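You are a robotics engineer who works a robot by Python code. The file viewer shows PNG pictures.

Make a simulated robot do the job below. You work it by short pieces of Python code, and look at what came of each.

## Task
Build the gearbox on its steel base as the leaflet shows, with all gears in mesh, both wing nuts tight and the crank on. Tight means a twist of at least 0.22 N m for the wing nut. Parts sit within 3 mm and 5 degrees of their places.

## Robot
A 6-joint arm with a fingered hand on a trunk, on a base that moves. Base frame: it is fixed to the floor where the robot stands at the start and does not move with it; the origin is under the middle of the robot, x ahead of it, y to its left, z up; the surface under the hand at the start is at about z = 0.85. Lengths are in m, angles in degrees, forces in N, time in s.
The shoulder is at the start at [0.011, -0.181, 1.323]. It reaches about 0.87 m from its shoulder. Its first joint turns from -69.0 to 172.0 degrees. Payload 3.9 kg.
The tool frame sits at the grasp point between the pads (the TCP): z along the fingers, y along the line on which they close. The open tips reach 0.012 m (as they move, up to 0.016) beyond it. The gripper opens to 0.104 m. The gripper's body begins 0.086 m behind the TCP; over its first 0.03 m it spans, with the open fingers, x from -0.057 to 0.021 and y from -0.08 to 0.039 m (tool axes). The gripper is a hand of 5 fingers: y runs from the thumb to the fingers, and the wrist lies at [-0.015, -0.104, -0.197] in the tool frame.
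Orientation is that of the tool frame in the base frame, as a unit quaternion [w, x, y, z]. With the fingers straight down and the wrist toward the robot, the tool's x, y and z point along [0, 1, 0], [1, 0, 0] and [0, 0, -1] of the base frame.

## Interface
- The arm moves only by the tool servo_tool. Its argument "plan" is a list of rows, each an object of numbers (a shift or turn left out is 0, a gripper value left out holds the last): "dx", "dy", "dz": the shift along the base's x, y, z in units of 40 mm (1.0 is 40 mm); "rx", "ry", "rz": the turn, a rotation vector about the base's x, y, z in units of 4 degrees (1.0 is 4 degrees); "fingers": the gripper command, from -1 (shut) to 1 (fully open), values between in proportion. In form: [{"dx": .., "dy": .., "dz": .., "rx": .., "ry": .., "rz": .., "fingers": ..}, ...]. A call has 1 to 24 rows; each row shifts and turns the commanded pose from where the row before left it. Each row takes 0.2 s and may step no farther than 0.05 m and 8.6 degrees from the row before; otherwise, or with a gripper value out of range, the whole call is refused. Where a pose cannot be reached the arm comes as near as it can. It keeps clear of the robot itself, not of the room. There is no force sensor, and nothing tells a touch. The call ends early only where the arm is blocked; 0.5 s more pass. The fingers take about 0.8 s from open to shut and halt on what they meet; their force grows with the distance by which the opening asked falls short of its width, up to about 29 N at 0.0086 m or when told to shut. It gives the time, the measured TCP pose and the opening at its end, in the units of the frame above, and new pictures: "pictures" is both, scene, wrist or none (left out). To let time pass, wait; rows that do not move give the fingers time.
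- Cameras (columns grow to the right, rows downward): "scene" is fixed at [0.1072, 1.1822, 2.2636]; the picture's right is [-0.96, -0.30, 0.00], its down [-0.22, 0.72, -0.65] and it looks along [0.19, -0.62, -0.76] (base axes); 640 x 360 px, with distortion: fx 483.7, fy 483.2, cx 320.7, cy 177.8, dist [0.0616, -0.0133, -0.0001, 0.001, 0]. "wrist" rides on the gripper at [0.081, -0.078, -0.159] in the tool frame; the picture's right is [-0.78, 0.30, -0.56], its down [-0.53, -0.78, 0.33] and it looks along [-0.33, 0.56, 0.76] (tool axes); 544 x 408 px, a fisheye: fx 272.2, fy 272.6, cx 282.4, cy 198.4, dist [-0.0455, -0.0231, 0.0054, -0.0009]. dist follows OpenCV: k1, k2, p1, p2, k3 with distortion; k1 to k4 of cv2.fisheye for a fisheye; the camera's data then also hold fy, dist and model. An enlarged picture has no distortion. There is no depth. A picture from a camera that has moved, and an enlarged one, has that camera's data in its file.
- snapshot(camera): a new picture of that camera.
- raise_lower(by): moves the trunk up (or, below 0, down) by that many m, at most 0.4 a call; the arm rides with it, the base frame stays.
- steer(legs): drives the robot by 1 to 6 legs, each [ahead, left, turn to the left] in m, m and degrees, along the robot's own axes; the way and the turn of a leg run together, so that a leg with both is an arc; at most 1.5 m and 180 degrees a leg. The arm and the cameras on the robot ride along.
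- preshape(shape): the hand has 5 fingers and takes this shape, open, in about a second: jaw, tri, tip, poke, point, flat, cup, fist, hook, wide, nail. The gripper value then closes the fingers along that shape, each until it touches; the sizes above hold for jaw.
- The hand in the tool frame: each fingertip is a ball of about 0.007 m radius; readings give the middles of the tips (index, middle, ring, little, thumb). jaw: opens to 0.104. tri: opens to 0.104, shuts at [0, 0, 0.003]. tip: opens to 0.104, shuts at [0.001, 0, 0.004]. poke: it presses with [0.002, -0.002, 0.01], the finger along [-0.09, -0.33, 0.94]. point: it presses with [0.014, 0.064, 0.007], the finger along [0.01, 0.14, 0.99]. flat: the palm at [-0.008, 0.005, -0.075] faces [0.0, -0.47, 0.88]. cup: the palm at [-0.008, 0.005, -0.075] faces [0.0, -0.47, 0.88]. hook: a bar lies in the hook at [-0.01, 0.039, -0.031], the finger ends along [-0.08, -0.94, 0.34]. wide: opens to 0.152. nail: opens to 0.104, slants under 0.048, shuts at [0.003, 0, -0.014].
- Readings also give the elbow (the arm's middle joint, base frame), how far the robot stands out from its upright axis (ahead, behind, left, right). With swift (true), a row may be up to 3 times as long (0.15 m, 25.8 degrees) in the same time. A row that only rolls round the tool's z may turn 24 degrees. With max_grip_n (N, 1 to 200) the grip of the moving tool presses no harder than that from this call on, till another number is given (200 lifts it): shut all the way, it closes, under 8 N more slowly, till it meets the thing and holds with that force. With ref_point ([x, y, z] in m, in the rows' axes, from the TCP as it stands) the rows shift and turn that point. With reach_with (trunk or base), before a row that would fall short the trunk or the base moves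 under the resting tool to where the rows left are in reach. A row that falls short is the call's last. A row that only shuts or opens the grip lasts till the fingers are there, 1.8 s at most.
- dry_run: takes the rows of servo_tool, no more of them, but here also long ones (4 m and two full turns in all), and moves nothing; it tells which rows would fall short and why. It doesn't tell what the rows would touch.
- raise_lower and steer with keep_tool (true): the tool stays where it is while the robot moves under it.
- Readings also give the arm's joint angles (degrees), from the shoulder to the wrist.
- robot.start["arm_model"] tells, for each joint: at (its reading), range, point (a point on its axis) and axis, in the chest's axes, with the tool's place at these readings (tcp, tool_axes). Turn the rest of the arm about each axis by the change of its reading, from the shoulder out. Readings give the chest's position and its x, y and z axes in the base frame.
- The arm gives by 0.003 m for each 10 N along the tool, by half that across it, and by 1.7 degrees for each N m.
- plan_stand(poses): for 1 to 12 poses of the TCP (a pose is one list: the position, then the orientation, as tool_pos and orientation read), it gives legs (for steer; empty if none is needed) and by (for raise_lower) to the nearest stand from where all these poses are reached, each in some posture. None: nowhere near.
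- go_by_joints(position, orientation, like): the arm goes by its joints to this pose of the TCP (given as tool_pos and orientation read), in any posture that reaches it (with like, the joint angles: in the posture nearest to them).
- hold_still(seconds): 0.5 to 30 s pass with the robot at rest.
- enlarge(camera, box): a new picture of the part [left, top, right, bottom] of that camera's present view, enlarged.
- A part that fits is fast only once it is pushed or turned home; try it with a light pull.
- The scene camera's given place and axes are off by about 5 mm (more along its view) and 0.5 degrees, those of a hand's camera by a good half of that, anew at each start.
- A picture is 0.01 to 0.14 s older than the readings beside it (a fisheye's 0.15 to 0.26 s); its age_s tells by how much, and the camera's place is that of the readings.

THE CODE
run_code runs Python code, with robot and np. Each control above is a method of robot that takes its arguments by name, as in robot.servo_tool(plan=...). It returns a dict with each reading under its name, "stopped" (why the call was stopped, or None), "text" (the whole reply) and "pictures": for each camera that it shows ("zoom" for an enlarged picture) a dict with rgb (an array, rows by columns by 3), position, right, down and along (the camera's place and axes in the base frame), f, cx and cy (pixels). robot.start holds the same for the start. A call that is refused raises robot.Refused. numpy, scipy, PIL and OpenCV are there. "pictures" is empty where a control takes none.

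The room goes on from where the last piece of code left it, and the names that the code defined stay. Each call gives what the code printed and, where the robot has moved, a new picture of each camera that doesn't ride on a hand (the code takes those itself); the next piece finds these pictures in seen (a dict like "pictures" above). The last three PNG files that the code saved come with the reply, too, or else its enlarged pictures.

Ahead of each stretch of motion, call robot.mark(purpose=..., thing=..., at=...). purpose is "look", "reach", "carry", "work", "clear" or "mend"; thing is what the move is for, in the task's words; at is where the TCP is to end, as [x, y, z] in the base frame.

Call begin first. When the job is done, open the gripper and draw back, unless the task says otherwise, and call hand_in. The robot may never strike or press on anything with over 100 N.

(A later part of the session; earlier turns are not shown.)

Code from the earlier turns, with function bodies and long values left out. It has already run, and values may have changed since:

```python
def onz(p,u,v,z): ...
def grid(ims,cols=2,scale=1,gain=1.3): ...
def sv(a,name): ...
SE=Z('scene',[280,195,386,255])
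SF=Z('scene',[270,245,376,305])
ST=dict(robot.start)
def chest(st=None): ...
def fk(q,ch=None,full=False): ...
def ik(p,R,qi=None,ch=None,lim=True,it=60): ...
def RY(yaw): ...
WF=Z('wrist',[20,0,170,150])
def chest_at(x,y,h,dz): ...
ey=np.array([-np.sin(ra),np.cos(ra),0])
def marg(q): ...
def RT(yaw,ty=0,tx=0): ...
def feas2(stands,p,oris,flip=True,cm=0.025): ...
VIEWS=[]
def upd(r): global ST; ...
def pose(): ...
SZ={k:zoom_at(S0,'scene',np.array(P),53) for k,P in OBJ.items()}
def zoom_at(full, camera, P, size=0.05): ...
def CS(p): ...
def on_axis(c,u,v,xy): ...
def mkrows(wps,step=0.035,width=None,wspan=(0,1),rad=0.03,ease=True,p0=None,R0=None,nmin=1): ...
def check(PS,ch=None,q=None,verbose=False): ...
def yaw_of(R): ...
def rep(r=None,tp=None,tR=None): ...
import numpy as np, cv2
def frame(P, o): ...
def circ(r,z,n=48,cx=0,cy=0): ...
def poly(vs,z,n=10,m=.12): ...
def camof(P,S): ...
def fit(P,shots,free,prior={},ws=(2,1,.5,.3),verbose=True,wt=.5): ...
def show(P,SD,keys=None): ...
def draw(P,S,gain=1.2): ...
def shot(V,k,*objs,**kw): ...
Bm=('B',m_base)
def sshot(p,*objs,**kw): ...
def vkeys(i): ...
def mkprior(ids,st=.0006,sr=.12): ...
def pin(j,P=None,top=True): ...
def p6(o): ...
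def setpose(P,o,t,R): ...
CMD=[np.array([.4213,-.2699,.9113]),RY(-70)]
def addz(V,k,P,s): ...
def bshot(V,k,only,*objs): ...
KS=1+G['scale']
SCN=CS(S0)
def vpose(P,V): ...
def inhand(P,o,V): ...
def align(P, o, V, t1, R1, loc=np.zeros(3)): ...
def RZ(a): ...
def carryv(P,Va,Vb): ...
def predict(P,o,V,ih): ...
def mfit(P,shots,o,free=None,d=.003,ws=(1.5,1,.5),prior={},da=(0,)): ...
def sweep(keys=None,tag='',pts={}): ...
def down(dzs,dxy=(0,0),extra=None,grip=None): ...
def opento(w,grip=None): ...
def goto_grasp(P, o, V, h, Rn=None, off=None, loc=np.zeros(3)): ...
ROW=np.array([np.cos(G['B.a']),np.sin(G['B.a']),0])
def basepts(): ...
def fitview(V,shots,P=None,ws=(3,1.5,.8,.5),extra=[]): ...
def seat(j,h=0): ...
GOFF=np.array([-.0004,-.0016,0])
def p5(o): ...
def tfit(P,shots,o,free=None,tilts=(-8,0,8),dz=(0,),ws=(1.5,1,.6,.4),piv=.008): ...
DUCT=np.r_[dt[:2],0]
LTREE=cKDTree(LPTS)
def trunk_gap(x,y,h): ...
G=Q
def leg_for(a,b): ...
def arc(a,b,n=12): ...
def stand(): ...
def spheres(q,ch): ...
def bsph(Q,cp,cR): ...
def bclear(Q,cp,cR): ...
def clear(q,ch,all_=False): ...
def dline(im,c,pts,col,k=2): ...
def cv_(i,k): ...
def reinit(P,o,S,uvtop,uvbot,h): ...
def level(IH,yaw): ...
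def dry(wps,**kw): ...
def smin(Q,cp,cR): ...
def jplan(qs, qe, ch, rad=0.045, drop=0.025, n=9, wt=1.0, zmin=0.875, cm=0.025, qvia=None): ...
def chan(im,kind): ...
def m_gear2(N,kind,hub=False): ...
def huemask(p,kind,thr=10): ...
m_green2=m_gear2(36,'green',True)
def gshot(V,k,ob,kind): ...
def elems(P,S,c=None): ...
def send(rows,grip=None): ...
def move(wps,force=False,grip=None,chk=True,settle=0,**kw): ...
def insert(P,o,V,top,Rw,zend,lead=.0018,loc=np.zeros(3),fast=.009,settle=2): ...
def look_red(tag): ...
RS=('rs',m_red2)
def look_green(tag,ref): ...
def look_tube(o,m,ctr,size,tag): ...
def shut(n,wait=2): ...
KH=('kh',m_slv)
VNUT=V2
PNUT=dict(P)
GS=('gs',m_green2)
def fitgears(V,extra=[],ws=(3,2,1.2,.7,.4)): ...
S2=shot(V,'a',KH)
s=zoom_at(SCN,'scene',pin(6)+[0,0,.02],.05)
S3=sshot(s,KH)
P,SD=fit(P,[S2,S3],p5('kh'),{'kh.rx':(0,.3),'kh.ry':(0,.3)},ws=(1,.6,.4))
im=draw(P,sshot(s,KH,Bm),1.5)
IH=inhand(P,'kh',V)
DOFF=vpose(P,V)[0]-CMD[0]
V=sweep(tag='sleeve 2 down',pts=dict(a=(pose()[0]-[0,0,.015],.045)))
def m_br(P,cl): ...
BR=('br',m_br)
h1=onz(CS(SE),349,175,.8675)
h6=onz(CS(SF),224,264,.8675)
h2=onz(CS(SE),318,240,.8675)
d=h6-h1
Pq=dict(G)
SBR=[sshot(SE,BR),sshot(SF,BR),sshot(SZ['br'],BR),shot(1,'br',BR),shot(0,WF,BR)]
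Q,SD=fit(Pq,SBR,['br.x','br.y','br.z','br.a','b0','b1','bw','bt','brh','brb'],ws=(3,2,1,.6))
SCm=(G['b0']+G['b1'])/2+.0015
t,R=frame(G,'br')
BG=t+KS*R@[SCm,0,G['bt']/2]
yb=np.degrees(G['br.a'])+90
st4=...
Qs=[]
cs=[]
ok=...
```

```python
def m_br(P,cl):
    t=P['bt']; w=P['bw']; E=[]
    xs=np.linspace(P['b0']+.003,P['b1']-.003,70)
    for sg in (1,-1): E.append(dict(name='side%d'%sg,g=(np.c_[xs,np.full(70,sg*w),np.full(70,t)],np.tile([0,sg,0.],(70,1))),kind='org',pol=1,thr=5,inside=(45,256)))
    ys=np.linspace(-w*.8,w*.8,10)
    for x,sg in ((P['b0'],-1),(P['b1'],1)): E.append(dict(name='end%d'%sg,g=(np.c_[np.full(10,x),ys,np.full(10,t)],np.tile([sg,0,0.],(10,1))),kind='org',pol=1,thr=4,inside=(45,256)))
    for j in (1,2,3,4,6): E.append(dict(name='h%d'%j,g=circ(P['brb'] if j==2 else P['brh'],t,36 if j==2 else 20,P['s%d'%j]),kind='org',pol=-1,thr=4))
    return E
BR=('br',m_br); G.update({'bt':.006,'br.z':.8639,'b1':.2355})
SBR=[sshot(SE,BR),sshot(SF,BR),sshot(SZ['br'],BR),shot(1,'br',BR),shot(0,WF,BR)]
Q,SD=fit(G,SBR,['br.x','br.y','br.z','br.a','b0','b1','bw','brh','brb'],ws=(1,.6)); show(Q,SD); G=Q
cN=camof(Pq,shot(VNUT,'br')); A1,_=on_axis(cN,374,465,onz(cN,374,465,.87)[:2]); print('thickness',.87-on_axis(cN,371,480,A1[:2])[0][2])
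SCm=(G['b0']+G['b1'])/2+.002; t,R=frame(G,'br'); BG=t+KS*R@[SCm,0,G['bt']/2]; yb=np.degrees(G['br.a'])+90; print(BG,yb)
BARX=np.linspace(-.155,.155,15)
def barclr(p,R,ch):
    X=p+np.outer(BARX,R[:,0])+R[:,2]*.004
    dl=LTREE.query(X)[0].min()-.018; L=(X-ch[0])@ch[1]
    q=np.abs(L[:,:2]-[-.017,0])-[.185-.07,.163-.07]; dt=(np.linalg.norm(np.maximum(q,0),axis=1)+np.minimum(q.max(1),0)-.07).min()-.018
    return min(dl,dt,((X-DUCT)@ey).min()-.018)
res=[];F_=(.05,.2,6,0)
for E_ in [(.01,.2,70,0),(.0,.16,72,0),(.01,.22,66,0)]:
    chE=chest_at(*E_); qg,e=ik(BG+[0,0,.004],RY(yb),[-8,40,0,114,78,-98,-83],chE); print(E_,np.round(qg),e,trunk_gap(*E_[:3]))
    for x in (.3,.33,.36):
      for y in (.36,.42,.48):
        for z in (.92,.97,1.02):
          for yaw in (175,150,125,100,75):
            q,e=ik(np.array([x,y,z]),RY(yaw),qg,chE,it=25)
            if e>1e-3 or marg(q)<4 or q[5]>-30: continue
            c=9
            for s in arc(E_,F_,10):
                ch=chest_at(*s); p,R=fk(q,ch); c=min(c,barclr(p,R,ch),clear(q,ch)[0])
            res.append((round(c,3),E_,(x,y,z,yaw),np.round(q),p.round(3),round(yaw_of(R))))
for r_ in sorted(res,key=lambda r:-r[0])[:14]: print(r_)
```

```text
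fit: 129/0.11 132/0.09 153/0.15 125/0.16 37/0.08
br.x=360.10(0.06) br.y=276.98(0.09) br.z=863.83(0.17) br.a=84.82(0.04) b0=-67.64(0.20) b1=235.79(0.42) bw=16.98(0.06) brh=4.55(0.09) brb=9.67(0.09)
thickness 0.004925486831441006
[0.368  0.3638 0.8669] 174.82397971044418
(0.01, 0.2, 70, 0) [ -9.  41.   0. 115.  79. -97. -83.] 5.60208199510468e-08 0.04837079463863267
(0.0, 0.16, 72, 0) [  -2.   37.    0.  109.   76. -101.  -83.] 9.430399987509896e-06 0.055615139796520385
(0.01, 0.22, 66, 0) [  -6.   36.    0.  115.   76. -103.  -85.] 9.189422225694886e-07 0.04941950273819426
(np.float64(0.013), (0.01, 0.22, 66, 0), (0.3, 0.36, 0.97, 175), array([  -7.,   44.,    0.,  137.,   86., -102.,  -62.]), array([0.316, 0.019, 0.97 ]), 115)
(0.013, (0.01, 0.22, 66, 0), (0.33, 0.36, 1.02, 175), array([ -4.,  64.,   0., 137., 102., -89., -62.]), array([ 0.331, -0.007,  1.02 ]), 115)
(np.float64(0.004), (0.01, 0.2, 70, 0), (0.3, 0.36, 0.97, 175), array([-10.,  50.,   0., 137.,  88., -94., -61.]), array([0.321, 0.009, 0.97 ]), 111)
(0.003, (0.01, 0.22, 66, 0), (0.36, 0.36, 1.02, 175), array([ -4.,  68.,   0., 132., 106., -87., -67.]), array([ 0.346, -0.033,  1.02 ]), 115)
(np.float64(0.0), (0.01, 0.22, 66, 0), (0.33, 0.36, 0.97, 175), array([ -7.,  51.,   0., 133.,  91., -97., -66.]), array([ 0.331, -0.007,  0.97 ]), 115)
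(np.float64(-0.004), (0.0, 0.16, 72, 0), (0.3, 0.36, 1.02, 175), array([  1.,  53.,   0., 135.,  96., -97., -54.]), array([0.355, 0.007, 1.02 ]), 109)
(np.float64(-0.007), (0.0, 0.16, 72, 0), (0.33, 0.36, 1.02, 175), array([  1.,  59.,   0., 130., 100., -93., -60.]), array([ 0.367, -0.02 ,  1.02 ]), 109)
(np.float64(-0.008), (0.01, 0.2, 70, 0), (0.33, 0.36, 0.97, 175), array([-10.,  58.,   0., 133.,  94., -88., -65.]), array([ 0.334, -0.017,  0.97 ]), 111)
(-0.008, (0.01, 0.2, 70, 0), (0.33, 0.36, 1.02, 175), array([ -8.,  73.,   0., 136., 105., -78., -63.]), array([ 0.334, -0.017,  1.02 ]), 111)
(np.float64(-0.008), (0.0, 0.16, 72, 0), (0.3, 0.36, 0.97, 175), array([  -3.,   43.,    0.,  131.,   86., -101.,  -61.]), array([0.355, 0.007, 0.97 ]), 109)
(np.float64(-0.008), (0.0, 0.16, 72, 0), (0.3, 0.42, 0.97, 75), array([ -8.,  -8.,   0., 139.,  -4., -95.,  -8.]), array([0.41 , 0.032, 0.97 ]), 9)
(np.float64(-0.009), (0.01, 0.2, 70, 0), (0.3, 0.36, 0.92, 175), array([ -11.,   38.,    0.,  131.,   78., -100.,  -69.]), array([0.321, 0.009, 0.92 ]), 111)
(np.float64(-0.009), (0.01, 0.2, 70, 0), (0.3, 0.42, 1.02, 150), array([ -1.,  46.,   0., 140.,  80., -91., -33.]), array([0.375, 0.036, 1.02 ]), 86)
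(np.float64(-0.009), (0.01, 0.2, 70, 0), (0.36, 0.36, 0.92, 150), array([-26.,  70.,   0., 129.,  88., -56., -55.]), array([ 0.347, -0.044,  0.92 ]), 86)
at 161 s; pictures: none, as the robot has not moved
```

```python
res=[]
for E_ in [(.01,.22,66,0),(.0,.25,62,0)]:
  chE=chest_at(*E_); qg,e=ik(BG+[0,0,.004],RY(yb),[-8,40,0,114,78,-98,-83],chE); print(E_,np.round(qg),e)
  for F_ in [(.05,.21,6,0),(.03,.23,8,0)]:
   for M_ in [(-.05,.22,42,0),(-.08,.22,42,0)]:
    for x,y in ((.368,.364),(.34,.37),(.33,.41)):
        for z in (.915,.94):
          for yaw in (175,165,150):
            q,e=ik(np.array([x,y,z]),RY(yaw),qg,chE,it=25)
            if e>1e-3 or marg(q)<4 or q[5]>-30: continue
            c=9;c2=(9,'')
            for s in arc(E_,M_,6)+arc(M_,F_,8):
                ch=chest_at(*s); p,R=fk(q,ch); c=min(c,barclr(p,R,ch)); c2=min(c2,clear(q,ch))
            res.append((round(min(c,c2[0]),3),round(c,3),c2,E_,M_,F_,(x,y,z,yaw),np.round(q),p.round(3),round(yaw_of(R))))
for r_ in sorted(res,key=lambda r:-r[0])[:12]: print(r_)
```

```text
(0.01, 0.22, 66, 0) [  -6.   36.    0.  115.   76. -103.  -85.] 9.189422225694886e-07
(0.0, 0.25, 62, 0) [  -6.   36.    0.  115.   75. -106.  -88.] 3.3900063645210747e-06
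(np.float64(0.011), np.float64(0.011), (0.105, 'leaf:wrist'), (0.0, 0.25, 62, 0), (-0.08, 0.22, 42, 0), (0.03, 0.23, 8, 0), (0.34, 0.37, 0.94, 175), array([  -5.,   43.,    0.,  127.,   85., -105.,  -74.]), array([0.327, 0.025, 0.94 ]), 121)
(np.float64(0.007), np.float64(0.007), (0.089, 'leaf:wrist'), (0.0, 0.25, 62, 0), (-0.05, 0.22, 42, 0), (0.03, 0.23, 8, 0), (0.34, 0.37, 0.94, 175), array([  -5.,   43.,    0.,  127.,   85., -105.,  -74.]), array([0.327, 0.025, 0.94 ]), 121)
(np.float64(0.003), np.float64(0.003), (0.092, 'wall:elbow'), (0.0, 0.25, 62, 0), (-0.08, 0.22, 42, 0), (0.05, 0.21, 6, 0), (0.34, 0.37, 0.94, 175), array([  -5.,   43.,    0.,  127.,   85., -105.,  -74.]), array([ 0.34 , -0.005,  0.94 ]), 119)
(np.float64(0.002), np.float64(0.002), (0.088, 'leaf:elbow'), (0.01, 0.22, 66, 0), (-0.08, 0.22, 42, 0), (0.05, 0.21, 6, 0), (0.34, 0.37, 0.94, 175), array([  -5.,   43.,    0.,  127.,   84., -103.,  -71.]), array([ 0.345, -0.001,  0.94 ]), 115)
(np.float64(0.001), np.float64(0.001), (0.083, 'leaf:wrist'), (0.0, 0.25, 62, 0), (-0.05, 0.22, 42, 0), (0.05, 0.21, 6, 0), (0.34, 0.37, 0.94, 175), array([  -5.,   43.,    0.,  127.,   85., -105.,  -74.]), array([ 0.34 , -0.005,  0.94 ]), 119)
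(np.float64(0.001), np.float64(0.001), (0.089, 'leaf:wrist'), (0.0, 0.25, 62, 0), (-0.08, 0.22, 42, 0), (0.03, 0.23, 8, 0), (0.368, 0.364, 0.94, 175), array([  -5.,   48.,    0.,  123.,   89., -102.,  -78.]), array([ 0.339, -0.001,  0.94 ]), 121)
(np.float64(0.0), np.float64(0.0), (0.088, 'leaf:elbow'), (0.01, 0.22, 66, 0), (-0.08, 0.22, 42, 0), (0.03, 0.23, 8, 0), (0.34, 0.37, 0.94, 175), array([  -5.,   43.,    0.,  127.,   84., -103.,  -71.]), array([0.332, 0.03 , 0.94 ]), 117)
(np.float64(0.0), np.float64(0.0), (0.091, 'leaf:wrist'), (0.0, 0.25, 62, 0), (-0.08, 0.22, 42, 0), (0.05, 0.21, 6, 0), (0.34, 0.37, 0.915, 175), array([  -6.,   38.,    0.,  124.,   80., -107.,  -78.]), array([ 0.34 , -0.005,  0.915]), 119)
(np.float64(0.0), np.float64(0.0), (0.085, 'wall:elbow'), (0.0, 0.25, 62, 0), (-0.08, 0.22, 42, 0), (0.03, 0.23, 8, 0), (0.34, 0.37, 0.94, 165), array([-10.,  49.,   0., 129.,  86., -93., -67.]), array([0.327, 0.025, 0.94 ]), 111)
(np.float64(-0.001), np.float64(-0.001), (0.08, 'leaf:elbow'), (0.01, 0.22, 66, 0), (-0.08, 0.22, 42, 0), (0.03, 0.23, 8, 0), (0.368, 0.364, 0.94, 175), array([ -6.,  49.,   0., 124.,  89., -99., -75.]), array([0.342, 0.003, 0.94 ]), 117)
(np.float64(-0.001), np.float64(-0.001), (0.069, 'leaf:wrist'), (0.0, 0.25, 62, 0), (-0.05, 0.22, 42, 0), (0.03, 0.23, 8, 0), (0.368, 0.364, 0.94, 175), array([  -5.,   48.,    0.,  123.,   89., -102.,  -78.]), array([ 0.339, -0.001,  0.94 ]), 121)
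(np.float64(-0.001), np.float64(-0.001), (0.095, 'leaf:wrist'), (0.0, 0.25, 62, 0), (-0.08, 0.22, 42, 0), (0.03, 0.23, 8, 0), (0.34, 0.37, 0.915, 175), array([  -6.,   38.,    0.,  124.,   80., -107.,  -78.]), array([0.327, 0.025, 0.915]), 121)
at 161 s; pictures: none, as the robot has not moved
```

```python
res=[]
for E_ in [(.01,.22,66,0),(.0,.25,62,0)]:
  chE=chest_at(*E_); qg,e=ik(BG+[0,0,.004],RY(yb),[-8,40,0,114,78,-98,-83],chE)
  for F_ in [(.05,.19,4,0),(.05,.2,6,0)]:
   for M_ in [(-.02,.2,10,0),(-.05,.2,10,0),(-.05,.2,18,0),(-.08,.19,15,0)]:
    for x,y in ((.368,.364),(.34,.37)):
        for z in (.925,.95):
            q,e=ik(np.array([x,y,z]),RY(yb),qg,chE,it=25)
            if e>1e-3 or marg(q)<4 or q[5]>-30: continue
            c=(9,0);c2=(9,'')
            for s in arc(E_,M_,12)+arc(M_,F_,6):
                ch=chest_at(*s); p,R=fk(q,ch); c=min(c,(round(barclr(p,R,ch),3),round(s[2]))); c2=min(c2,clear(q,ch))
            res.append((min(c[0],c2[0]),c,c2,E_,M_,F_,(x,y,z),np.round(q),p.round(3),round(yaw_of(R))))
for r_ in sorted(res,key=lambda r:-r[0])[:40:3]: print(r_)
```

```text
(np.float64(0.06), (np.float64(0.06), 8), (0.06, 'wall:elbow'), (0.01, 0.22, 66, 0), (-0.08, 0.19, 15, 0), (0.05, 0.19, 4, 0), (0.34, 0.37, 0.95), array([  -5.,   45.,    0.,  128.,   86., -102.,  -70.]), array([ 0.337, -0.031,  0.95 ]), 113)
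(np.float64(0.059), (np.float64(0.059), 8), (0.08, 'wall:elbow'), (0.0, 0.25, 62, 0), (-0.08, 0.19, 15, 0), (0.05, 0.19, 4, 0), (0.34, 0.37, 0.925), array([  -6.,   40.,    0.,  125.,   82., -106.,  -76.]), array([ 0.332, -0.035,  0.925]), 117)
(np.float64(0.051), (np.float64(0.051), 24), (0.057, 'wall:elbow'), (0.0, 0.25, 62, 0), (-0.08, 0.19, 15, 0), (0.05, 0.19, 4, 0), (0.368, 0.364, 0.925), array([  -5.,   45.,    0.,  122.,   86., -103.,  -80.]), array([ 0.342, -0.062,  0.925]), 117)
(np.float64(0.049), (np.float64(0.049), 20), (0.06, 'wall:elbow'), (0.01, 0.22, 66, 0), (-0.05, 0.2, 10, 0), (0.05, 0.19, 4, 0), (0.34, 0.37, 0.95), array([  -5.,   45.,    0.,  128.,   86., -102.,  -70.]), array([ 0.337, -0.031,  0.95 ]), 113)
(np.float64(0.047), (np.float64(0.047), 8), (0.073, 'wall:elbow'), (0.01, 0.22, 66, 0), (-0.08, 0.19, 15, 0), (0.05, 0.2, 6, 0), (0.34, 0.37, 0.95), array([  -5.,   45.,    0.,  128.,   86., -102.,  -70.]), array([ 0.345, -0.011,  0.95 ]), 115)
(np.float64(0.046), (np.float64(0.046), 8), (0.086, 'leaf:wrist'), (0.0, 0.25, 62, 0), (-0.08, 0.19, 15, 0), (0.05, 0.2, 6, 0), (0.34, 0.37, 0.925), array([  -6.,   40.,    0.,  125.,   82., -106.,  -76.]), array([ 0.34 , -0.015,  0.925]), 119)
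(np.float64(0.042), (np.float64(0.042), 24), (0.054, 'wall:elbow'), (0.01, 0.22, 66, 0), (-0.08, 0.19, 15, 0), (0.05, 0.19, 4, 0), (0.368, 0.364, 0.925), array([  -6.,   46.,    0.,  122.,   86., -100.,  -77.]), array([ 0.345, -0.058,  0.925]), 113)
(np.float64(0.039), (np.float64(0.039), 19), (0.039, 'wall:elbow'), (0.0, 0.25, 62, 0), (-0.05, 0.2, 10, 0), (0.05, 0.19, 4, 0), (0.368, 0.364, 0.95), array([  -5.,   50.,    0.,  124.,   91., -101.,  -76.]), array([ 0.342, -0.062,  0.95 ]), 117)
(np.float64(0.039), (np.float64(0.039), 19), (0.052, 'wall:elbow'), (0.0, 0.25, 62, 0), (-0.05, 0.2, 10, 0), (0.05, 0.2, 6, 0), (0.368, 0.364, 0.95), array([  -5.,   50.,    0.,  124.,   91., -101.,  -76.]), array([ 0.35 , -0.041,  0.95 ]), 119)
(np.float64(0.037), (np.float64(0.037), 15), (0.06, 'wall:elbow'), (0.0, 0.25, 62, 0), (-0.02, 0.2, 10, 0), (0.05, 0.19, 4, 0), (0.34, 0.37, 0.95), array([  -5.,   45.,    0.,  128.,   87., -104.,  -73.]), array([ 0.332, -0.035,  0.95 ]), 117)
(0.036, (np.float64(0.037), 15), (0.036, 'wall:elbow'), (0.01, 0.22, 66, 0), (-0.05, 0.2, 18, 0), (0.05, 0.19, 4, 0), (0.368, 0.364, 0.95), array([ -5.,  51.,   0., 125.,  91., -98., -73.]), array([ 0.345, -0.058,  0.95 ]), 113)
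(np.float64(0.034), (np.float64(0.034), 12), (0.06, 'wall:elbow'), (0.01, 0.22, 66, 0), (-0.05, 0.2, 18, 0), (0.05, 0.19, 4, 0), (0.34, 0.37, 0.95), array([  -5.,   45.,    0.,  128.,   86., -102.,  -70.]), array([ 0.337, -0.031,  0.95 ]), 113)
(np.float64(0.032), (np.float64(0.032), 16), (0.053, 'leaf:wrist'), (0.0, 0.25, 62, 0), (-0.05, 0.2, 18, 0), (0.05, 0.2, 6, 0), (0.368, 0.364, 0.925), array([  -5.,   45.,    0.,  122.,   86., -103.,  -80.]), array([ 0.35 , -0.041,  0.925]), 119)
(np.float64(0.029), (np.float64(0.029), 20), (0.049, 'wall:elbow'), (0.01, 0.22, 66, 0), (-0.05, 0.2, 10, 0), (0.05, 0.2, 6, 0), (0.368, 0.364, 0.95), array([ -5.,  51.,   0., 125.,  91., -98., -73.]), array([ 0.354, -0.038,  0.95 ]), 115)
at 161 s; pictures: none, as the robot has not moved
```

```python
E_=(.012,.22,66,0); M_=(-.06,.195,12,0); F_=(.05,.19,4,0); sD=stand(); ch=chest()
Rp=RY(yb); g=BG+[0,0,.004]-Rp@GOFF
qh,e=ik(g+[0,0,.03],Rp,[-6,40,0,118,80,-102,-80],chest_at(*E_)); pD,RD_=fk(qh,chest_at(*sD)); print(np.round(qh),pD,yaw_of(RD_),min(clear(qh,chest_at(*s)) for s in arc(sD,E_)),min(trunk_gap(*s[:3]) for s in arc(sD,E_,24)))
qs,e1=ik(CMD[0]+[-.002,0,.04],RT(-13,1,-2),ST['joint angles'],ch); qe,e2=ik(pD,RD_,qh,ch)
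qv,e=ik(np.array([.5,-.1,.93]),RY(50),[0,45,0,105,60,-70,-20],ch); print(np.round(qv),e)
W_,Q_=jplan(qs,qe,ch,rad=.035,drop=.013,zmin=.885,qvia=qv); print(np.array([np.r_[p,yaw_of(R)] for p,R in W_])); print(np.round(Q_))
rows,PS=mkrows(W_,p0=CMD[0],R0=CMD[1],step=.038); ok=check(PS); d=robot.dry_run(plan=rows[:24]); print(len(rows),d['text'])
```

```text
[  -7.   41.    0.  120.   81. -102.  -80.] [ 0.3488 -0.0683  0.9019] 112.12398939725466 (-0.008, 'leaf:wrist') 0.012765691663552736
[  4.  38.   0. 111.  61. -78. -32.] 3.641140137769108e-07
plan: cost 2.0 tilt 2 smin 0.068 clear 0.057 marg 13
[[  0.694   -0.2805   0.9533 -13.0174]
 [  0.6664  -0.2566   0.9621   1.1919]
 [  0.6336  -0.2277   0.9519  15.9497]
 [  0.5997  -0.2011   0.9442  30.2469]
 [  0.5624  -0.1749   0.9354  44.2341]
 [  0.5232  -0.1498   0.9274  58.0819]
 [  0.482   -0.1259   0.9198  71.8532]
 [  0.4391  -0.1039   0.9127  85.5328]
 [  0.3945  -0.0845   0.9065  99.0031]
 [  0.3488  -0.0683   0.9019 112.124 ]]
[[  41.   28.    0.   57.   21.  -62.    2.]
 [  35.   31.    0.   69.   32.  -69.   -9.]
 [  28.   34.    0.   78.   43.  -73.  -20.]
 [  22.   37.    0.   85.   54.  -76.  -29.]
 [  17.   39.    0.   92.   63.  -79.  -39.]
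 [  12.   41.    0.   97.   70.  -82.  -48.]
 [   7.   43.    0.  103.   76.  -86.  -56.]
 [   3.   43.    0.  108.   79.  -91.  -64.]
 [  -1.   42.    0.  114.   81.  -97.  -72.]
 [  -6.   41.    0.  120.   81. -102.  -79.]]
check: err 0.0000 margin 13 maxstep 6 (0.05, 'wall:wrist') [  -6.   41.    0.  120.   81. -102.  -79.]
20 every row is in reach
fingertips at the last pose, as now bent (base frame): [[0.336, -0.059, 0.899], [0.355, -0.058, 0.9], [0.374, -0.064, 0.968], [0.385, -0.061, 0.973], [0.355, -0.081, 0.9]]
at 161 s; pictures: scene
```

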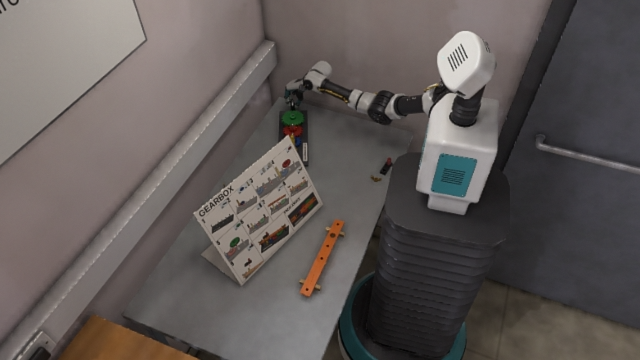

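```python
for M1 in [(-.02,.19,18,0),(-.03,.195,25,0),(-.04,.195,18,0)]:
    ss=arc(sD,M1,8)+arc(M1,E_,20); print(M1,min(clear(qh,chest_at(*s)) for s in ss),min(trunk_gap(*s[:3]) for s in ss))
M1=(-.03,.195,25,0); ss=arc(sD,M1,8)+arc(M1,E_,20)
assert min(clear(qh,chest_at(*s)) for s in ss)[0]>.03
robot.mark(purpose='clear',thing='second black sleeve',at=[.694,-.28,.953])
r=opento(.036); rep(r)
robot.mark(purpose='reach',thing='orange bridge',at=[float(x) for x in g])
r=move(W_,step=.038,width=.056,wspan=(.3,.8))
r=upd(robot.steer(legs=[leg_for(stand(),M1),leg_for(M1,E_)])); print(r['stopped'],stand(),ST['joint angles']); rep(r); CMD[:]=pose()
V=sweep(tag='over bridge',pts={'a':(BG+[0,-.02,0],.05),'b':(frame(G,'br')[0]+[0,-.025,.006],.05),'c':(BG+[.008,.1,0],.06)})
print(V['z'].keys()); sv(grid([V['full']]+list(V['z'].values()),2,.9),'a.png')
```

```text
(-0.02, 0.19, 18, 0) (0.026, 'leaf:wrist') 0.020482434666203753
(-0.03, 0.195, 25, 0) (0.035, 'leaf:wrist') 0.020482434666203753
(-0.04, 0.195, 18, 0) (0.036, 'leaf:wrist') 0.020482434666203753
t=162.4 p=[ 0.6941 -0.28    0.914 ] yaw=-14.97 z_axis=[ 0.0767  0.074  -0.9943] w=0.0376
check: err 0.0000 margin 13 maxstep 6 (0.05, 'wall:wrist') [  -6.   41.    0.  120.   81. -102.  -79.]
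t=166.9 p=[ 0.3476 -0.0691  0.9046] yaw=112.01 z_axis=[ 0.  0. -1.] w=0.0544 err_mm=[-1.2 -0.8  2.7] err_deg=[ 0.   -0.   -0.11]
None (0.008, 0.2205, 65.8, 0.0010000000000000009) [-5.9, 40.8, 0.0, 120.7, 80.8, -102.7, -78.2]
t=170.5 p=[0.3621 0.3669 0.9056] yaw=174.89 z_axis=[ 0.  0. -1.] w=0.0545
dict_keys(['a', 'b', 'c'])
at 171 s; pictures: scene, a.png
```

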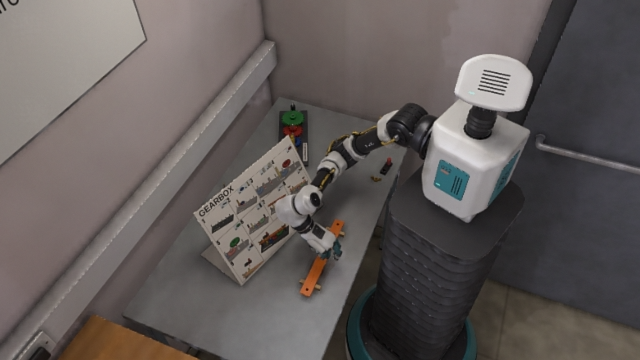

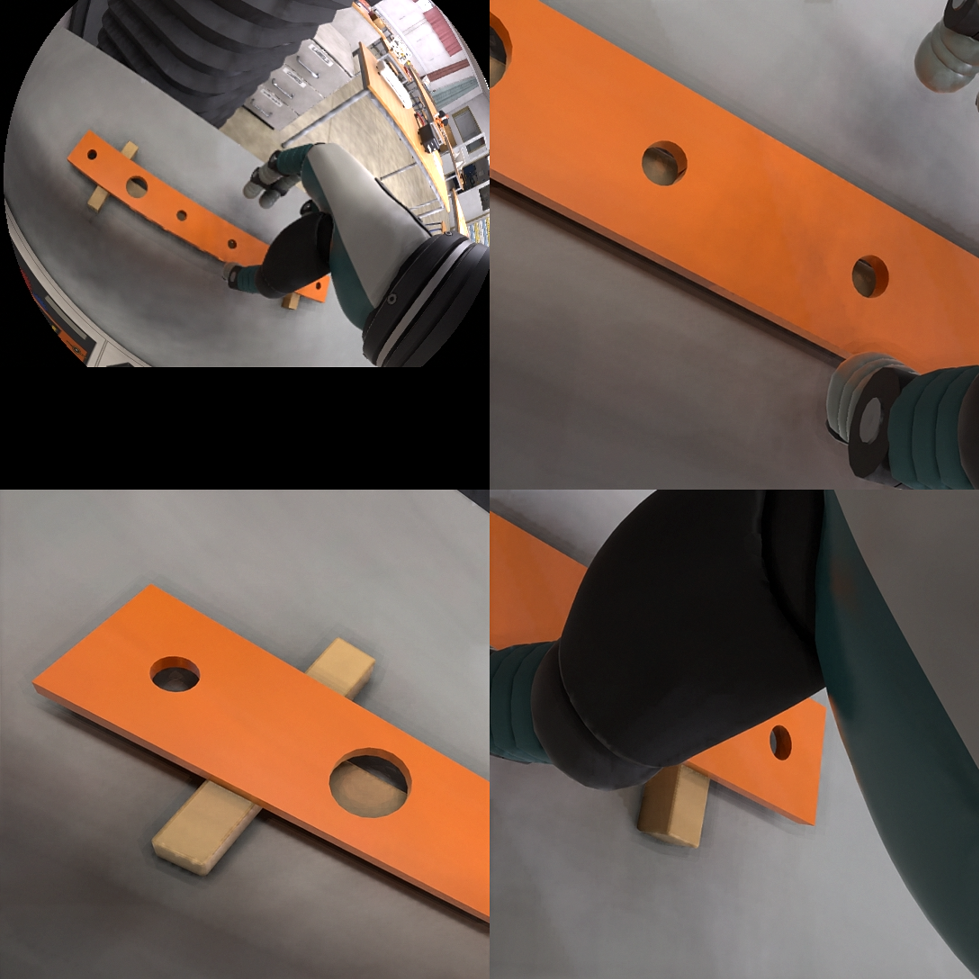

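```python
def brshots(V,o): return [shot(V,k,o) for k in ('a','b','c') if k in V['z']]
DOFF=np.array([-.003,.0,0]); SS=brshots(V,BR); P=fitview(V,SS,ws=(5,3,1.5,.8,.5))
Q,SD=fit(P,SS,['bt'],ws=(.5,)) if False else (P,None)
loc=KS*np.array([SCm,0,G['bt']/2]); ih=inhand(P,'br',V); print('grip point in tool',(ih[0]+ih[1]@loc)*1e3,'bar dir',ih[1][:,0])
c=camof(P,SS[1]); A1=onz(c,38,213,.87); print('thickness',.87-on_axis(c,47,228,onz(c,37,214,.87)[:2])[0][2])
p1,R1=goto_grasp(P,'br',V,.0033,RY(yb),off=np.array([0,-.0022,0]),loc=loc); print(p1-CMD[0])
if np.linalg.norm((p1-CMD[0])[:2])<.012:
    r=move([(p1+[0,0,.02],R1),(p1,R1)],step=.012,width=.048)
    r=shut(18,3)
    def brpts():
        p,R=pose(); return {'a':(p+R@[.015,0,.003],.05),'b':(p+R@[.115,0,.003],.05),'c':(p+R@[-.125,0,.003],.04)}
    V2=sweep(tag='grip bridge',pts=brpts())
    BHd=('bq',m_br); carryv(P,V,V2); setpose(P,'bq',*frame(P,'br')); SS=brshots(V2,BHd)
    P,SD=fit(P,SS,p6('bq'),ws=(4,2,1,.5)); show(P,SD); IH=inhand(P,'bq',V2); print((IH[0]+IH[1]@loc)*1e3,IH[1][:,0],IH[1][:,2])
    sv(grid([draw(P,S,1) for S in SS],3,.8,gain=1),'a.png')
```

```text
fit: 88/0.57 80/0.35 32/0.33
v49.0=-1.62(0.11) v49.1=2.99(0.09) v49.2=-1.10(0.14) v49.3=-0.14(0.07) v49.4=0.10(0.14) v49.5=0.03(0.04)
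true-cmd [ 0.0532  1.9427 -1.3875]
grip point in tool [ 4.355  -6.3016 37.3524] bar dir [-1.     -0.0002 -0.0038]
thickness 0.007105841178039474
[ 0.0036 -0.0048 -0.034 ]
check: err 0.0000 margin 12 maxstep 2 (0.092, 'leaf:fore') [  -7.   37.    0.  116.   76. -103.  -84.]
t=172.4 p=[0.3675 0.3622 0.869 ] yaw=174.57 z_axis=[-0.0015 -0.0013 -1.    ] w=0.0483 err_mm=[ 1.8  0.1 -2.6] err_deg=[-0.28  0.2  -0.31]
t=174.3 p=[0.3675 0.3623 0.8691] yaw=174.57 z_axis=[ 0.  0. -1.] w=0.0275
[[0.0093, 0.0202, 0.0032], [-0.0098, 0.0195, 0.0039], [-0.0245, -0.0065, -0.0632], [-0.0362, -0.0068, -0.0674], [0.0008, -0.0228, 0.0029]]
fit: 58/0.14 96/0.11 10/0.06
bq.x=362.64(0.14) bq.y=276.77(0.10) bq.z=862.47(0.25) bq.a=85.41(0.10) bq.rx=-0.19(0.23) bq.ry=-1.23(0.39)
[ 0.464  -2.1141  2.7513] [-0.9999  0.0098 -0.0027] [ 0.003   0.0242 -0.9997]
at 174 s; pictures: scene, a.png
```

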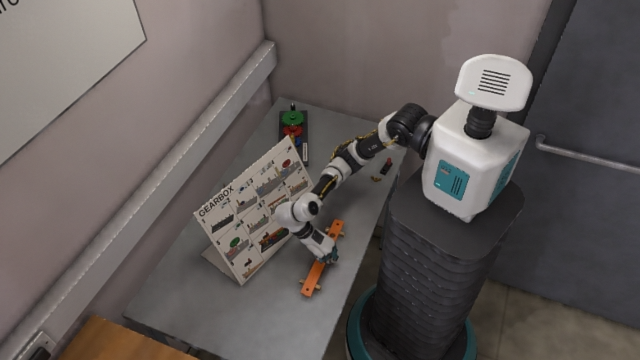

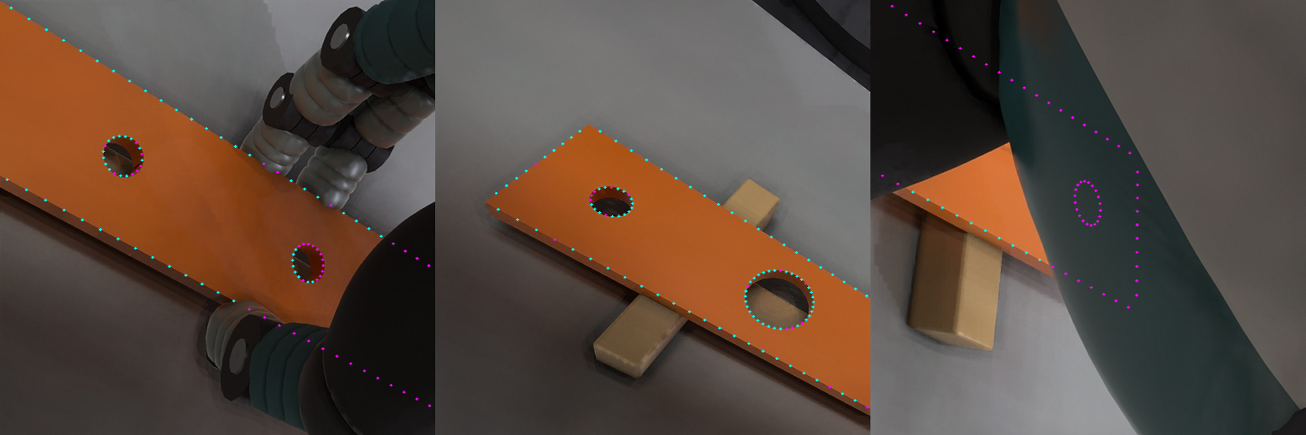

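```python
robot.mark(purpose='carry',thing='orange bridge',at=[.655,-.151,.917])
r=move([(CMD[0]+[0,0,.03],CMD[1]),([.345,.37,.95],RY(yb))],step=.016,settle=1); print(ST['fingertips'])
V2=sweep(tag='bridge lifted',pts=brpts()); carryv(P,V,V2); predict(P,'bq',V2,IH); SS=brshots(V2,BHd)
P,SD=fit(P,SS,p6('bq'),{'bq.rx':(0,.3),'bq.ry':(0,.3)},ws=(6,4,2,1,.5)); show(P,SD); IH=inhand(P,'bq',V2); print((IH[0]+IH[1]@loc)*1e3,IH[1][:,0],IH[1][:,2])
sv(grid([draw(P,S,1) for S in SS],3,.7,gain=1),'a.png')
qn=np.array(ST['joint angles']); ss=arc(stand(),M_,14)+arc(M_,F_,6)
print(min((round(barclr(*fk(qn,chest_at(*s)),chest_at(*s)),3),s[2]) for s in ss),min(clear(qn,chest_at(*s)) for s in ss),min(trunk_gap(*s[:3]) for s in ss))
```

```text
check: err 0.0000 margin 12 maxstep 3 (0.082, 'leaf:elbow') [  -5.   46.    0.  128.   87. -101.  -70.]
t=176.4 p=[0.347  0.3701 0.9486] yaw=174.57 z_axis=[ 0.0013 -0.0015 -1.    ] w=0.0275 err_mm=[ 2.   0.1 -1.4] err_deg=[-0.08 -0.08 -0.25]
[[0.0093, 0.0202, 0.0032], [-0.0098, 0.0195, 0.0039], [-0.0247, -0.0058, -0.0655], [-0.0373, -0.0054, -0.0711], [0.0008, -0.0228, 0.0029]]
fit: 63/0.26 87/0.17 11/0.05
bq.x=339.83(0.17) bq.y=285.87(0.11) bq.z=943.28(0.29) bq.a=84.52(0.11) bq.rx=-0.49(0.25) bq.ry=-1.31(0.45)
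[ 0.449  -2.4591  2.5046] [-1.     -0.004   0.0005] [-0.0006  0.027  -0.9996]
(np.float64(0.052), np.float64(20.261538461538457)) (0.059, 'wall:elbow') 0.029195763440644618
at 176 s; pictures: scene, a.png
```

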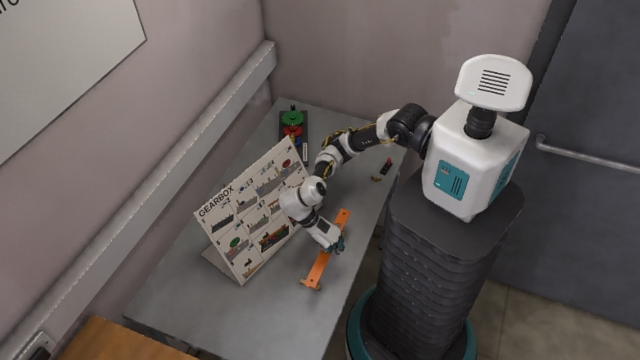

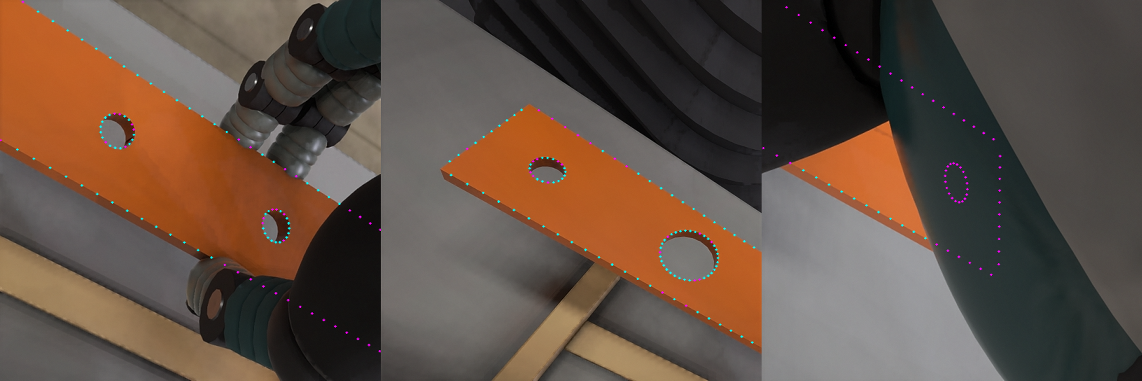

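```python
r=upd(robot.steer(legs=[leg_for(stand(),M_),leg_for(M_,F_)])); print(r['stopped'],stand(),ST['joint angles']); rep(r); CMD[:]=pose(); print(ST['fingertips'])
V2=sweep(tag='bridge at F',pts=brpts()); P=dict(G); predict(P,'bq',V2,IH); SS=brshots(V2,BHd)
P,SD=fit(P,SS,p6('bq'),{'bq.rx':(0,.3),'bq.ry':(0,.3)},ws=(6,4,2,1,.5)); show(P,SD); IH=inhand(P,'bq',V2); print((IH[0]+IH[1]@loc)*1e3,IH[1][:,0],IH[1][:,2])
Rw=RZ(G['B.a']); Rt=Rw@IH[1].T; DOFF=np.array([0,.001,.0005]); ZY=seat(2)[2]+KS*G['hy3']; print(ZY)
tgt=np.r_[pin(2)[:2],ZY+.008]-Rt@IH[0]-DOFF; print(tgt,yaw_of(Rt)); ch=chest()
qs=ik(CMD[0],CMD[1],ST['joint angles'],ch)[0]; qe,e2=ik(tgt+[-.02,-.004,.014],Rt,[35,25,0,70,35,-70,-20],ch)
qv,e=ik(np.array([.48,-.1,.97]),RY(65),[0,45,0,105,60,-70,-20],ch)
OBST=[]; W_,Q_=jplan(qs,qe,ch,rad=.02,drop=.01,zmin=.945,qvia=qv,wt=4); W_=W_+[(tgt,Rt)]
rows,PS=mkrows(W_,p0=CMD[0],R0=CMD[1],step=.03); ok=check(PS); d=robot.dry_run(plan=rows[:24]); print(len(rows),d['text'][:40])
for p,R in PS[::2]:
    X=p+np.outer(np.linspace(-.155,.155,32),R[:,0])+R[:,2]*.006; nearb=np.abs((X-pin(2))@np.cross([0,0,1],ROW))<.04
    print(p,round(yaw_of(R)),round(barclr(p,R,ch),3),X[nearb,2].min().round(3) if nearb.any() else '')
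```

```text
None (0.0551, 0.1906, 4.6, 0.0010000000000000009) [-4.3, 45.1, 0.0, 127.7, 86.8, -102.1, -69.8]
t=180.6 p=[ 0.3479 -0.0332  0.9474] yaw=113.54 z_axis=[-0.0024  0.0015 -1.    ] w=0.0277
[[0.0089, 0.0197, 0.0043], [-0.0098, 0.0195, 0.0039], [-0.0246, -0.0045, -0.0642], [-0.0373, -0.0054, -0.0711], [0.0008, -0.0228, 0.0029]]
fit: 47/0.15 87/0.13 10/0.03
bq.x=269.32(0.12) bq.y=-70.62(0.14) bq.z=941.90(0.26) bq.a=24.07(0.11) bq.rx=-0.94(0.40) bq.ry=-0.23(0.34)
[ 0.0198 -2.3129  3.0203] [-1.      0.0089  0.0009] [-0.0007  0.0191 -0.9998]
0.9516811153593361
[ 0.657  -0.1516  0.9653] 18.427174231501738
plan: cost 1.2 tilt 1 smin 0.058 clear 0.058 marg 14
check: err 0.0000 margin 14 maxstep 4 (0.058, 'wall:elbow') [ 30.  28.   0.  81.  37. -75. -17.]
19 every row is in reach
fingertips at the 
[ 0.3479 -0.0332  0.9474] 114 0.08 
[ 0.3723 -0.038   0.9555] 107 0.091 
[ 0.4137 -0.0497  0.9618] 96 0.104 
[ 0.4522 -0.0634  0.964 ] 84 0.136 0.958
[ 0.489  -0.0784  0.9659] 72 0.162 0.96
[ 0.5246 -0.0945  0.9681] 60 0.158 0.962
[ 0.5584 -0.1115  0.9706] 48 0.125 0.965
[ 0.5902 -0.129   0.9732] 37 0.108 0.967
[ 0.6201 -0.1466  0.9763] 25 0.082 0.97
[ 0.6499 -0.153   0.9703] 18 0.072 0.964
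at 181 s; pictures: scene, 556_zoom.png, 557_zoom.png, 558_zoom.png
```

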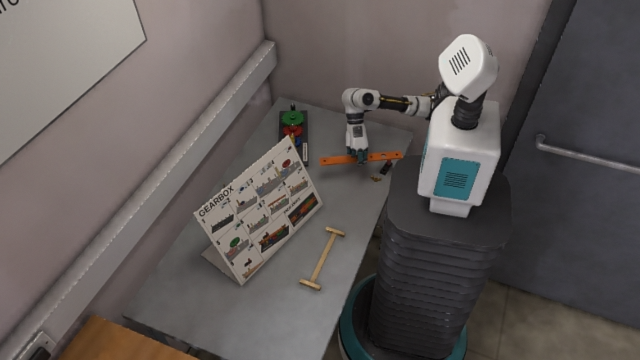

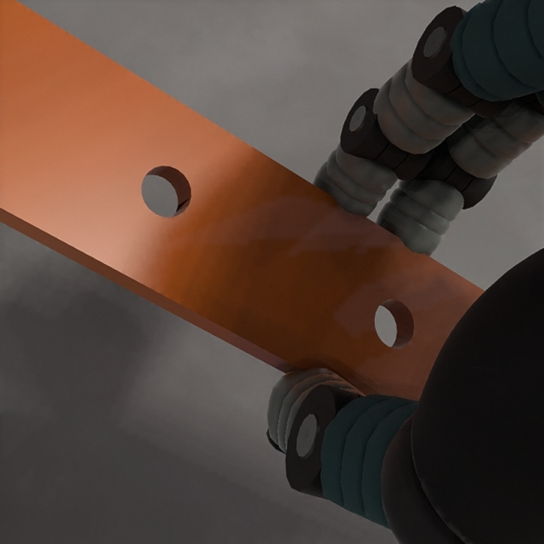

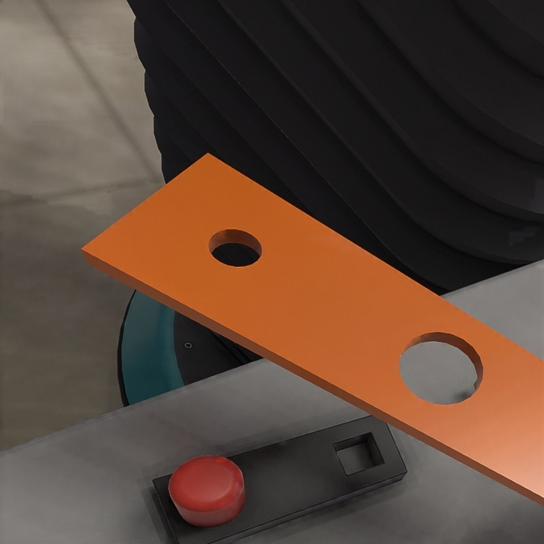

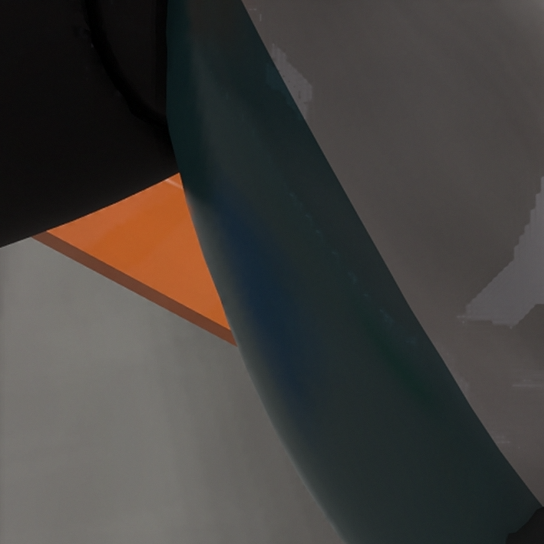

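```python
import inspect
for w in W_: print(np.round(w[0],4), round(yaw_of(w[1]),2))
print('CMD',np.round(CMD[0],4),yaw_of(CMD[1]))
print('IH',IH)
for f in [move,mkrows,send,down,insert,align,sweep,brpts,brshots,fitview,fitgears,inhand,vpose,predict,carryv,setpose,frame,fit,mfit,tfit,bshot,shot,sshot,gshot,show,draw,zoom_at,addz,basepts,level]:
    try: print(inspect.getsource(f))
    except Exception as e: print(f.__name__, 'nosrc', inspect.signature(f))
```

```text
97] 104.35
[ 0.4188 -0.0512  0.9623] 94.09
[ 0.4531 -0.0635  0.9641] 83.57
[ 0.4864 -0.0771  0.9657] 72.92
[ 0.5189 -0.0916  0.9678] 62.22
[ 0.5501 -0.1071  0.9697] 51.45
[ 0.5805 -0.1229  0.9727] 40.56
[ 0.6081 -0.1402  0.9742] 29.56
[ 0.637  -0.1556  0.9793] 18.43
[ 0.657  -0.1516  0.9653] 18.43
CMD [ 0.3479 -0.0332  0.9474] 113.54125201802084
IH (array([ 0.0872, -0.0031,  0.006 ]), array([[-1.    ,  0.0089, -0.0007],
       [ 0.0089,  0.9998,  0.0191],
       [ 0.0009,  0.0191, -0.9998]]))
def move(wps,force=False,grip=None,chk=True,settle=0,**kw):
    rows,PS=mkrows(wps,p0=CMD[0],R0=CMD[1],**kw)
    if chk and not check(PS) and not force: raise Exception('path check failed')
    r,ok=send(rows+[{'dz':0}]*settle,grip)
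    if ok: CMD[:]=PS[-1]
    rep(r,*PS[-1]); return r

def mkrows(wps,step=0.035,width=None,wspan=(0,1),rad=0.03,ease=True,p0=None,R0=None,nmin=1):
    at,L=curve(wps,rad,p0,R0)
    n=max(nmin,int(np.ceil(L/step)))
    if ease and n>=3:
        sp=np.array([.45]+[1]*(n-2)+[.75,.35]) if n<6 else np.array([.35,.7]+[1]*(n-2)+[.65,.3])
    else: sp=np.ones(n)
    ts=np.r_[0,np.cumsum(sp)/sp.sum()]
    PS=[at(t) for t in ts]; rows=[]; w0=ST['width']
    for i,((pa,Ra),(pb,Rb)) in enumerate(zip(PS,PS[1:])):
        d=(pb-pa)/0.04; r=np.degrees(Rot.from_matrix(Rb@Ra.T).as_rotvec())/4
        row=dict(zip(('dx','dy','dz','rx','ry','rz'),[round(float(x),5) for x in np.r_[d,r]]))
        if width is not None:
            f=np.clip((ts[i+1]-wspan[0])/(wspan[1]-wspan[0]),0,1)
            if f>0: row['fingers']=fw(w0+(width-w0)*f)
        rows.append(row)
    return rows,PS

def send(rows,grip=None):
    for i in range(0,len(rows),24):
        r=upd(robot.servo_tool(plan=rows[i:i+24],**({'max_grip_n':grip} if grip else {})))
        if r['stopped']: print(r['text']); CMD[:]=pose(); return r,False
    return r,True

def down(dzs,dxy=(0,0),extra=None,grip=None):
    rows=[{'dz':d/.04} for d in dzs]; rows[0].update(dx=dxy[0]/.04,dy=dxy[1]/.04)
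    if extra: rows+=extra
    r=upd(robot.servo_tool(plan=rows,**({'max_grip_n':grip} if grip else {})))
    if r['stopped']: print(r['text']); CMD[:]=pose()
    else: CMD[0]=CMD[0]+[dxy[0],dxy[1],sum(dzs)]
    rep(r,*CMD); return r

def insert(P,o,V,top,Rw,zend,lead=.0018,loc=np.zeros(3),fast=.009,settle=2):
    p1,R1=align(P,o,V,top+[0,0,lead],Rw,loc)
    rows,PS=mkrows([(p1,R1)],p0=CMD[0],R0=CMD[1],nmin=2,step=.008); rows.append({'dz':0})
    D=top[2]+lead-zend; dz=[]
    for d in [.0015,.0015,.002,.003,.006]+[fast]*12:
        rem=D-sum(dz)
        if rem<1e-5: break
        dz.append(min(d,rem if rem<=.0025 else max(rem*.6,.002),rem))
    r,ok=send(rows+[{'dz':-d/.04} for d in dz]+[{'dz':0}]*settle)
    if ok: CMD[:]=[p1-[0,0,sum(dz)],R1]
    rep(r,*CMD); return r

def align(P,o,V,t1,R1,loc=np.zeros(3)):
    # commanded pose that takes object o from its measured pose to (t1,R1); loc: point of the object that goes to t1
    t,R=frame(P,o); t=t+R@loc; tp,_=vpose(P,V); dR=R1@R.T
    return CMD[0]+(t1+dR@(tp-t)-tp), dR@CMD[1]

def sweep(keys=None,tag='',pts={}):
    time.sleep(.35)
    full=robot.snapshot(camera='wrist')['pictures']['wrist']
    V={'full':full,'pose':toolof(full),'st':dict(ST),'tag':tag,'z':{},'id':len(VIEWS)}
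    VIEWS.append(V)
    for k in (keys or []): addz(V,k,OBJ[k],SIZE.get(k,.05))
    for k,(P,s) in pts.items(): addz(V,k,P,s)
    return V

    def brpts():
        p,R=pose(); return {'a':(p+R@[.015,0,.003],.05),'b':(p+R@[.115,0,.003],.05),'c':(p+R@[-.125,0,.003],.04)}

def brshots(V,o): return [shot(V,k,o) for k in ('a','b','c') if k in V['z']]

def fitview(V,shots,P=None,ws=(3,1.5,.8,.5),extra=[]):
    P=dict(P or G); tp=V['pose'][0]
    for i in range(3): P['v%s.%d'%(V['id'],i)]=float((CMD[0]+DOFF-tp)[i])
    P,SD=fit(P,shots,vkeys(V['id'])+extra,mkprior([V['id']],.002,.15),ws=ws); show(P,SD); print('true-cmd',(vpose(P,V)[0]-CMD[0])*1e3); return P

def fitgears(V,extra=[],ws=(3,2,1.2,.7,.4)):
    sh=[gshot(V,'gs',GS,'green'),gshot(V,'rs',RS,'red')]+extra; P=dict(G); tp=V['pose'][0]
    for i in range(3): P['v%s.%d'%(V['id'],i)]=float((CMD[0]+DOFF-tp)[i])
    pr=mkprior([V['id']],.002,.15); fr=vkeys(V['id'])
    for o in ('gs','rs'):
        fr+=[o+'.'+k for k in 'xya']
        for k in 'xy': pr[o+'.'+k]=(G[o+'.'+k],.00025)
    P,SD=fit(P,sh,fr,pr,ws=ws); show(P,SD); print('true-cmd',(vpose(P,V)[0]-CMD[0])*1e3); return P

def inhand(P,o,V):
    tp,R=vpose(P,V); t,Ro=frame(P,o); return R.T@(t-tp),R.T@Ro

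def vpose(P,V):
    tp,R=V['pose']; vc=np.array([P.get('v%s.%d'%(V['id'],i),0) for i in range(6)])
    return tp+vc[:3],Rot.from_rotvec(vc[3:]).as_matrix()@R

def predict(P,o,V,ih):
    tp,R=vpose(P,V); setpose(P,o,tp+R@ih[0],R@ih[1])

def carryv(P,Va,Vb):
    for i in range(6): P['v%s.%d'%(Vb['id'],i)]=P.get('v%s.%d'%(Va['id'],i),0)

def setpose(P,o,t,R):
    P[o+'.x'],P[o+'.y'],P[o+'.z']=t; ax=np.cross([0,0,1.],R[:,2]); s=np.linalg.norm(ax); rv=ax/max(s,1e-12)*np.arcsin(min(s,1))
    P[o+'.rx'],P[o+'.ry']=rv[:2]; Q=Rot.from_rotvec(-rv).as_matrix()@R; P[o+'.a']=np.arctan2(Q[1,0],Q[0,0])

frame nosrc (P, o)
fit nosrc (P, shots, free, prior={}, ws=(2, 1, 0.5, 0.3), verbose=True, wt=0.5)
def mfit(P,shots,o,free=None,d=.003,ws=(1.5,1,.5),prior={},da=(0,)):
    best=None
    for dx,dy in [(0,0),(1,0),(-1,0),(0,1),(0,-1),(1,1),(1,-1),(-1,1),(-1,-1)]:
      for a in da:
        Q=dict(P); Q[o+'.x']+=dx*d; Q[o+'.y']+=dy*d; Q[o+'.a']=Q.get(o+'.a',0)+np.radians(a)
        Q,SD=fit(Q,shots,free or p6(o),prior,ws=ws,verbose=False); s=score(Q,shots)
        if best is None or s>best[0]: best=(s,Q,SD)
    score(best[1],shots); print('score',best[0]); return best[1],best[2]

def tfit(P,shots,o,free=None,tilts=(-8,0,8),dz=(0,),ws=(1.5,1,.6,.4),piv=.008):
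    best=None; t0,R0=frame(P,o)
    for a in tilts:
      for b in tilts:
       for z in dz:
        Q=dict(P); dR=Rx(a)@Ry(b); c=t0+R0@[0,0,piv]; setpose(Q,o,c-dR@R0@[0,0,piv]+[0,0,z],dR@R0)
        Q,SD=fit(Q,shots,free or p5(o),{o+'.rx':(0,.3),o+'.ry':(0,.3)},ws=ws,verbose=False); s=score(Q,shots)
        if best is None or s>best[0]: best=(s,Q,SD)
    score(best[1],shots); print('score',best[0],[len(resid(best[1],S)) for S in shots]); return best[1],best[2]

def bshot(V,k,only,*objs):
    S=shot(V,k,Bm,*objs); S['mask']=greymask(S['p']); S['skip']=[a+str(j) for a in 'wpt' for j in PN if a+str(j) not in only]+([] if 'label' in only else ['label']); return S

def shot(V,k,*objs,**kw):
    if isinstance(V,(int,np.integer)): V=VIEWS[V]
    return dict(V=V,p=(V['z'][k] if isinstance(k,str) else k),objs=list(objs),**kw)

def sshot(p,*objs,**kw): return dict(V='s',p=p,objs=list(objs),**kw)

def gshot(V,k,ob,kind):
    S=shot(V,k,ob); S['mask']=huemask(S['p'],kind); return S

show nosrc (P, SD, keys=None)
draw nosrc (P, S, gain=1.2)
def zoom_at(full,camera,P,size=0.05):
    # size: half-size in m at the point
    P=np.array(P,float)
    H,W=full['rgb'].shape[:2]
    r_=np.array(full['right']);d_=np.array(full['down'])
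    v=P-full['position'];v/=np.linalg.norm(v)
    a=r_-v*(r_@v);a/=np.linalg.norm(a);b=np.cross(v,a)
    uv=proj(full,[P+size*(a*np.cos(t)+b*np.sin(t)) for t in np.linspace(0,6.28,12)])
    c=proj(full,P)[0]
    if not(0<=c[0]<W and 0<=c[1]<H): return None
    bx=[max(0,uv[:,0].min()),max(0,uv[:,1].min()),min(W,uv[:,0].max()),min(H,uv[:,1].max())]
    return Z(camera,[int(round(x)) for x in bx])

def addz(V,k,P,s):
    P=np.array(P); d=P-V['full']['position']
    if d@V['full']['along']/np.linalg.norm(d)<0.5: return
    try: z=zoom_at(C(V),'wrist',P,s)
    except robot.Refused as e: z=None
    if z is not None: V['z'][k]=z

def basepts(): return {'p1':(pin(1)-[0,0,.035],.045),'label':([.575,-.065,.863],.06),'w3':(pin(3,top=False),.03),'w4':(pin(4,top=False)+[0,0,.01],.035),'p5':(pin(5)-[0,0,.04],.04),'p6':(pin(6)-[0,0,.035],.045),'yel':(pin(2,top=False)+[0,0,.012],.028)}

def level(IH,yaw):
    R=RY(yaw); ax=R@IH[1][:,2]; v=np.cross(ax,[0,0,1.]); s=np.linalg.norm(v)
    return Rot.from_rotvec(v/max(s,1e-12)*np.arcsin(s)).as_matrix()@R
at 181 s; pictures: none, as the robot has not moved
```

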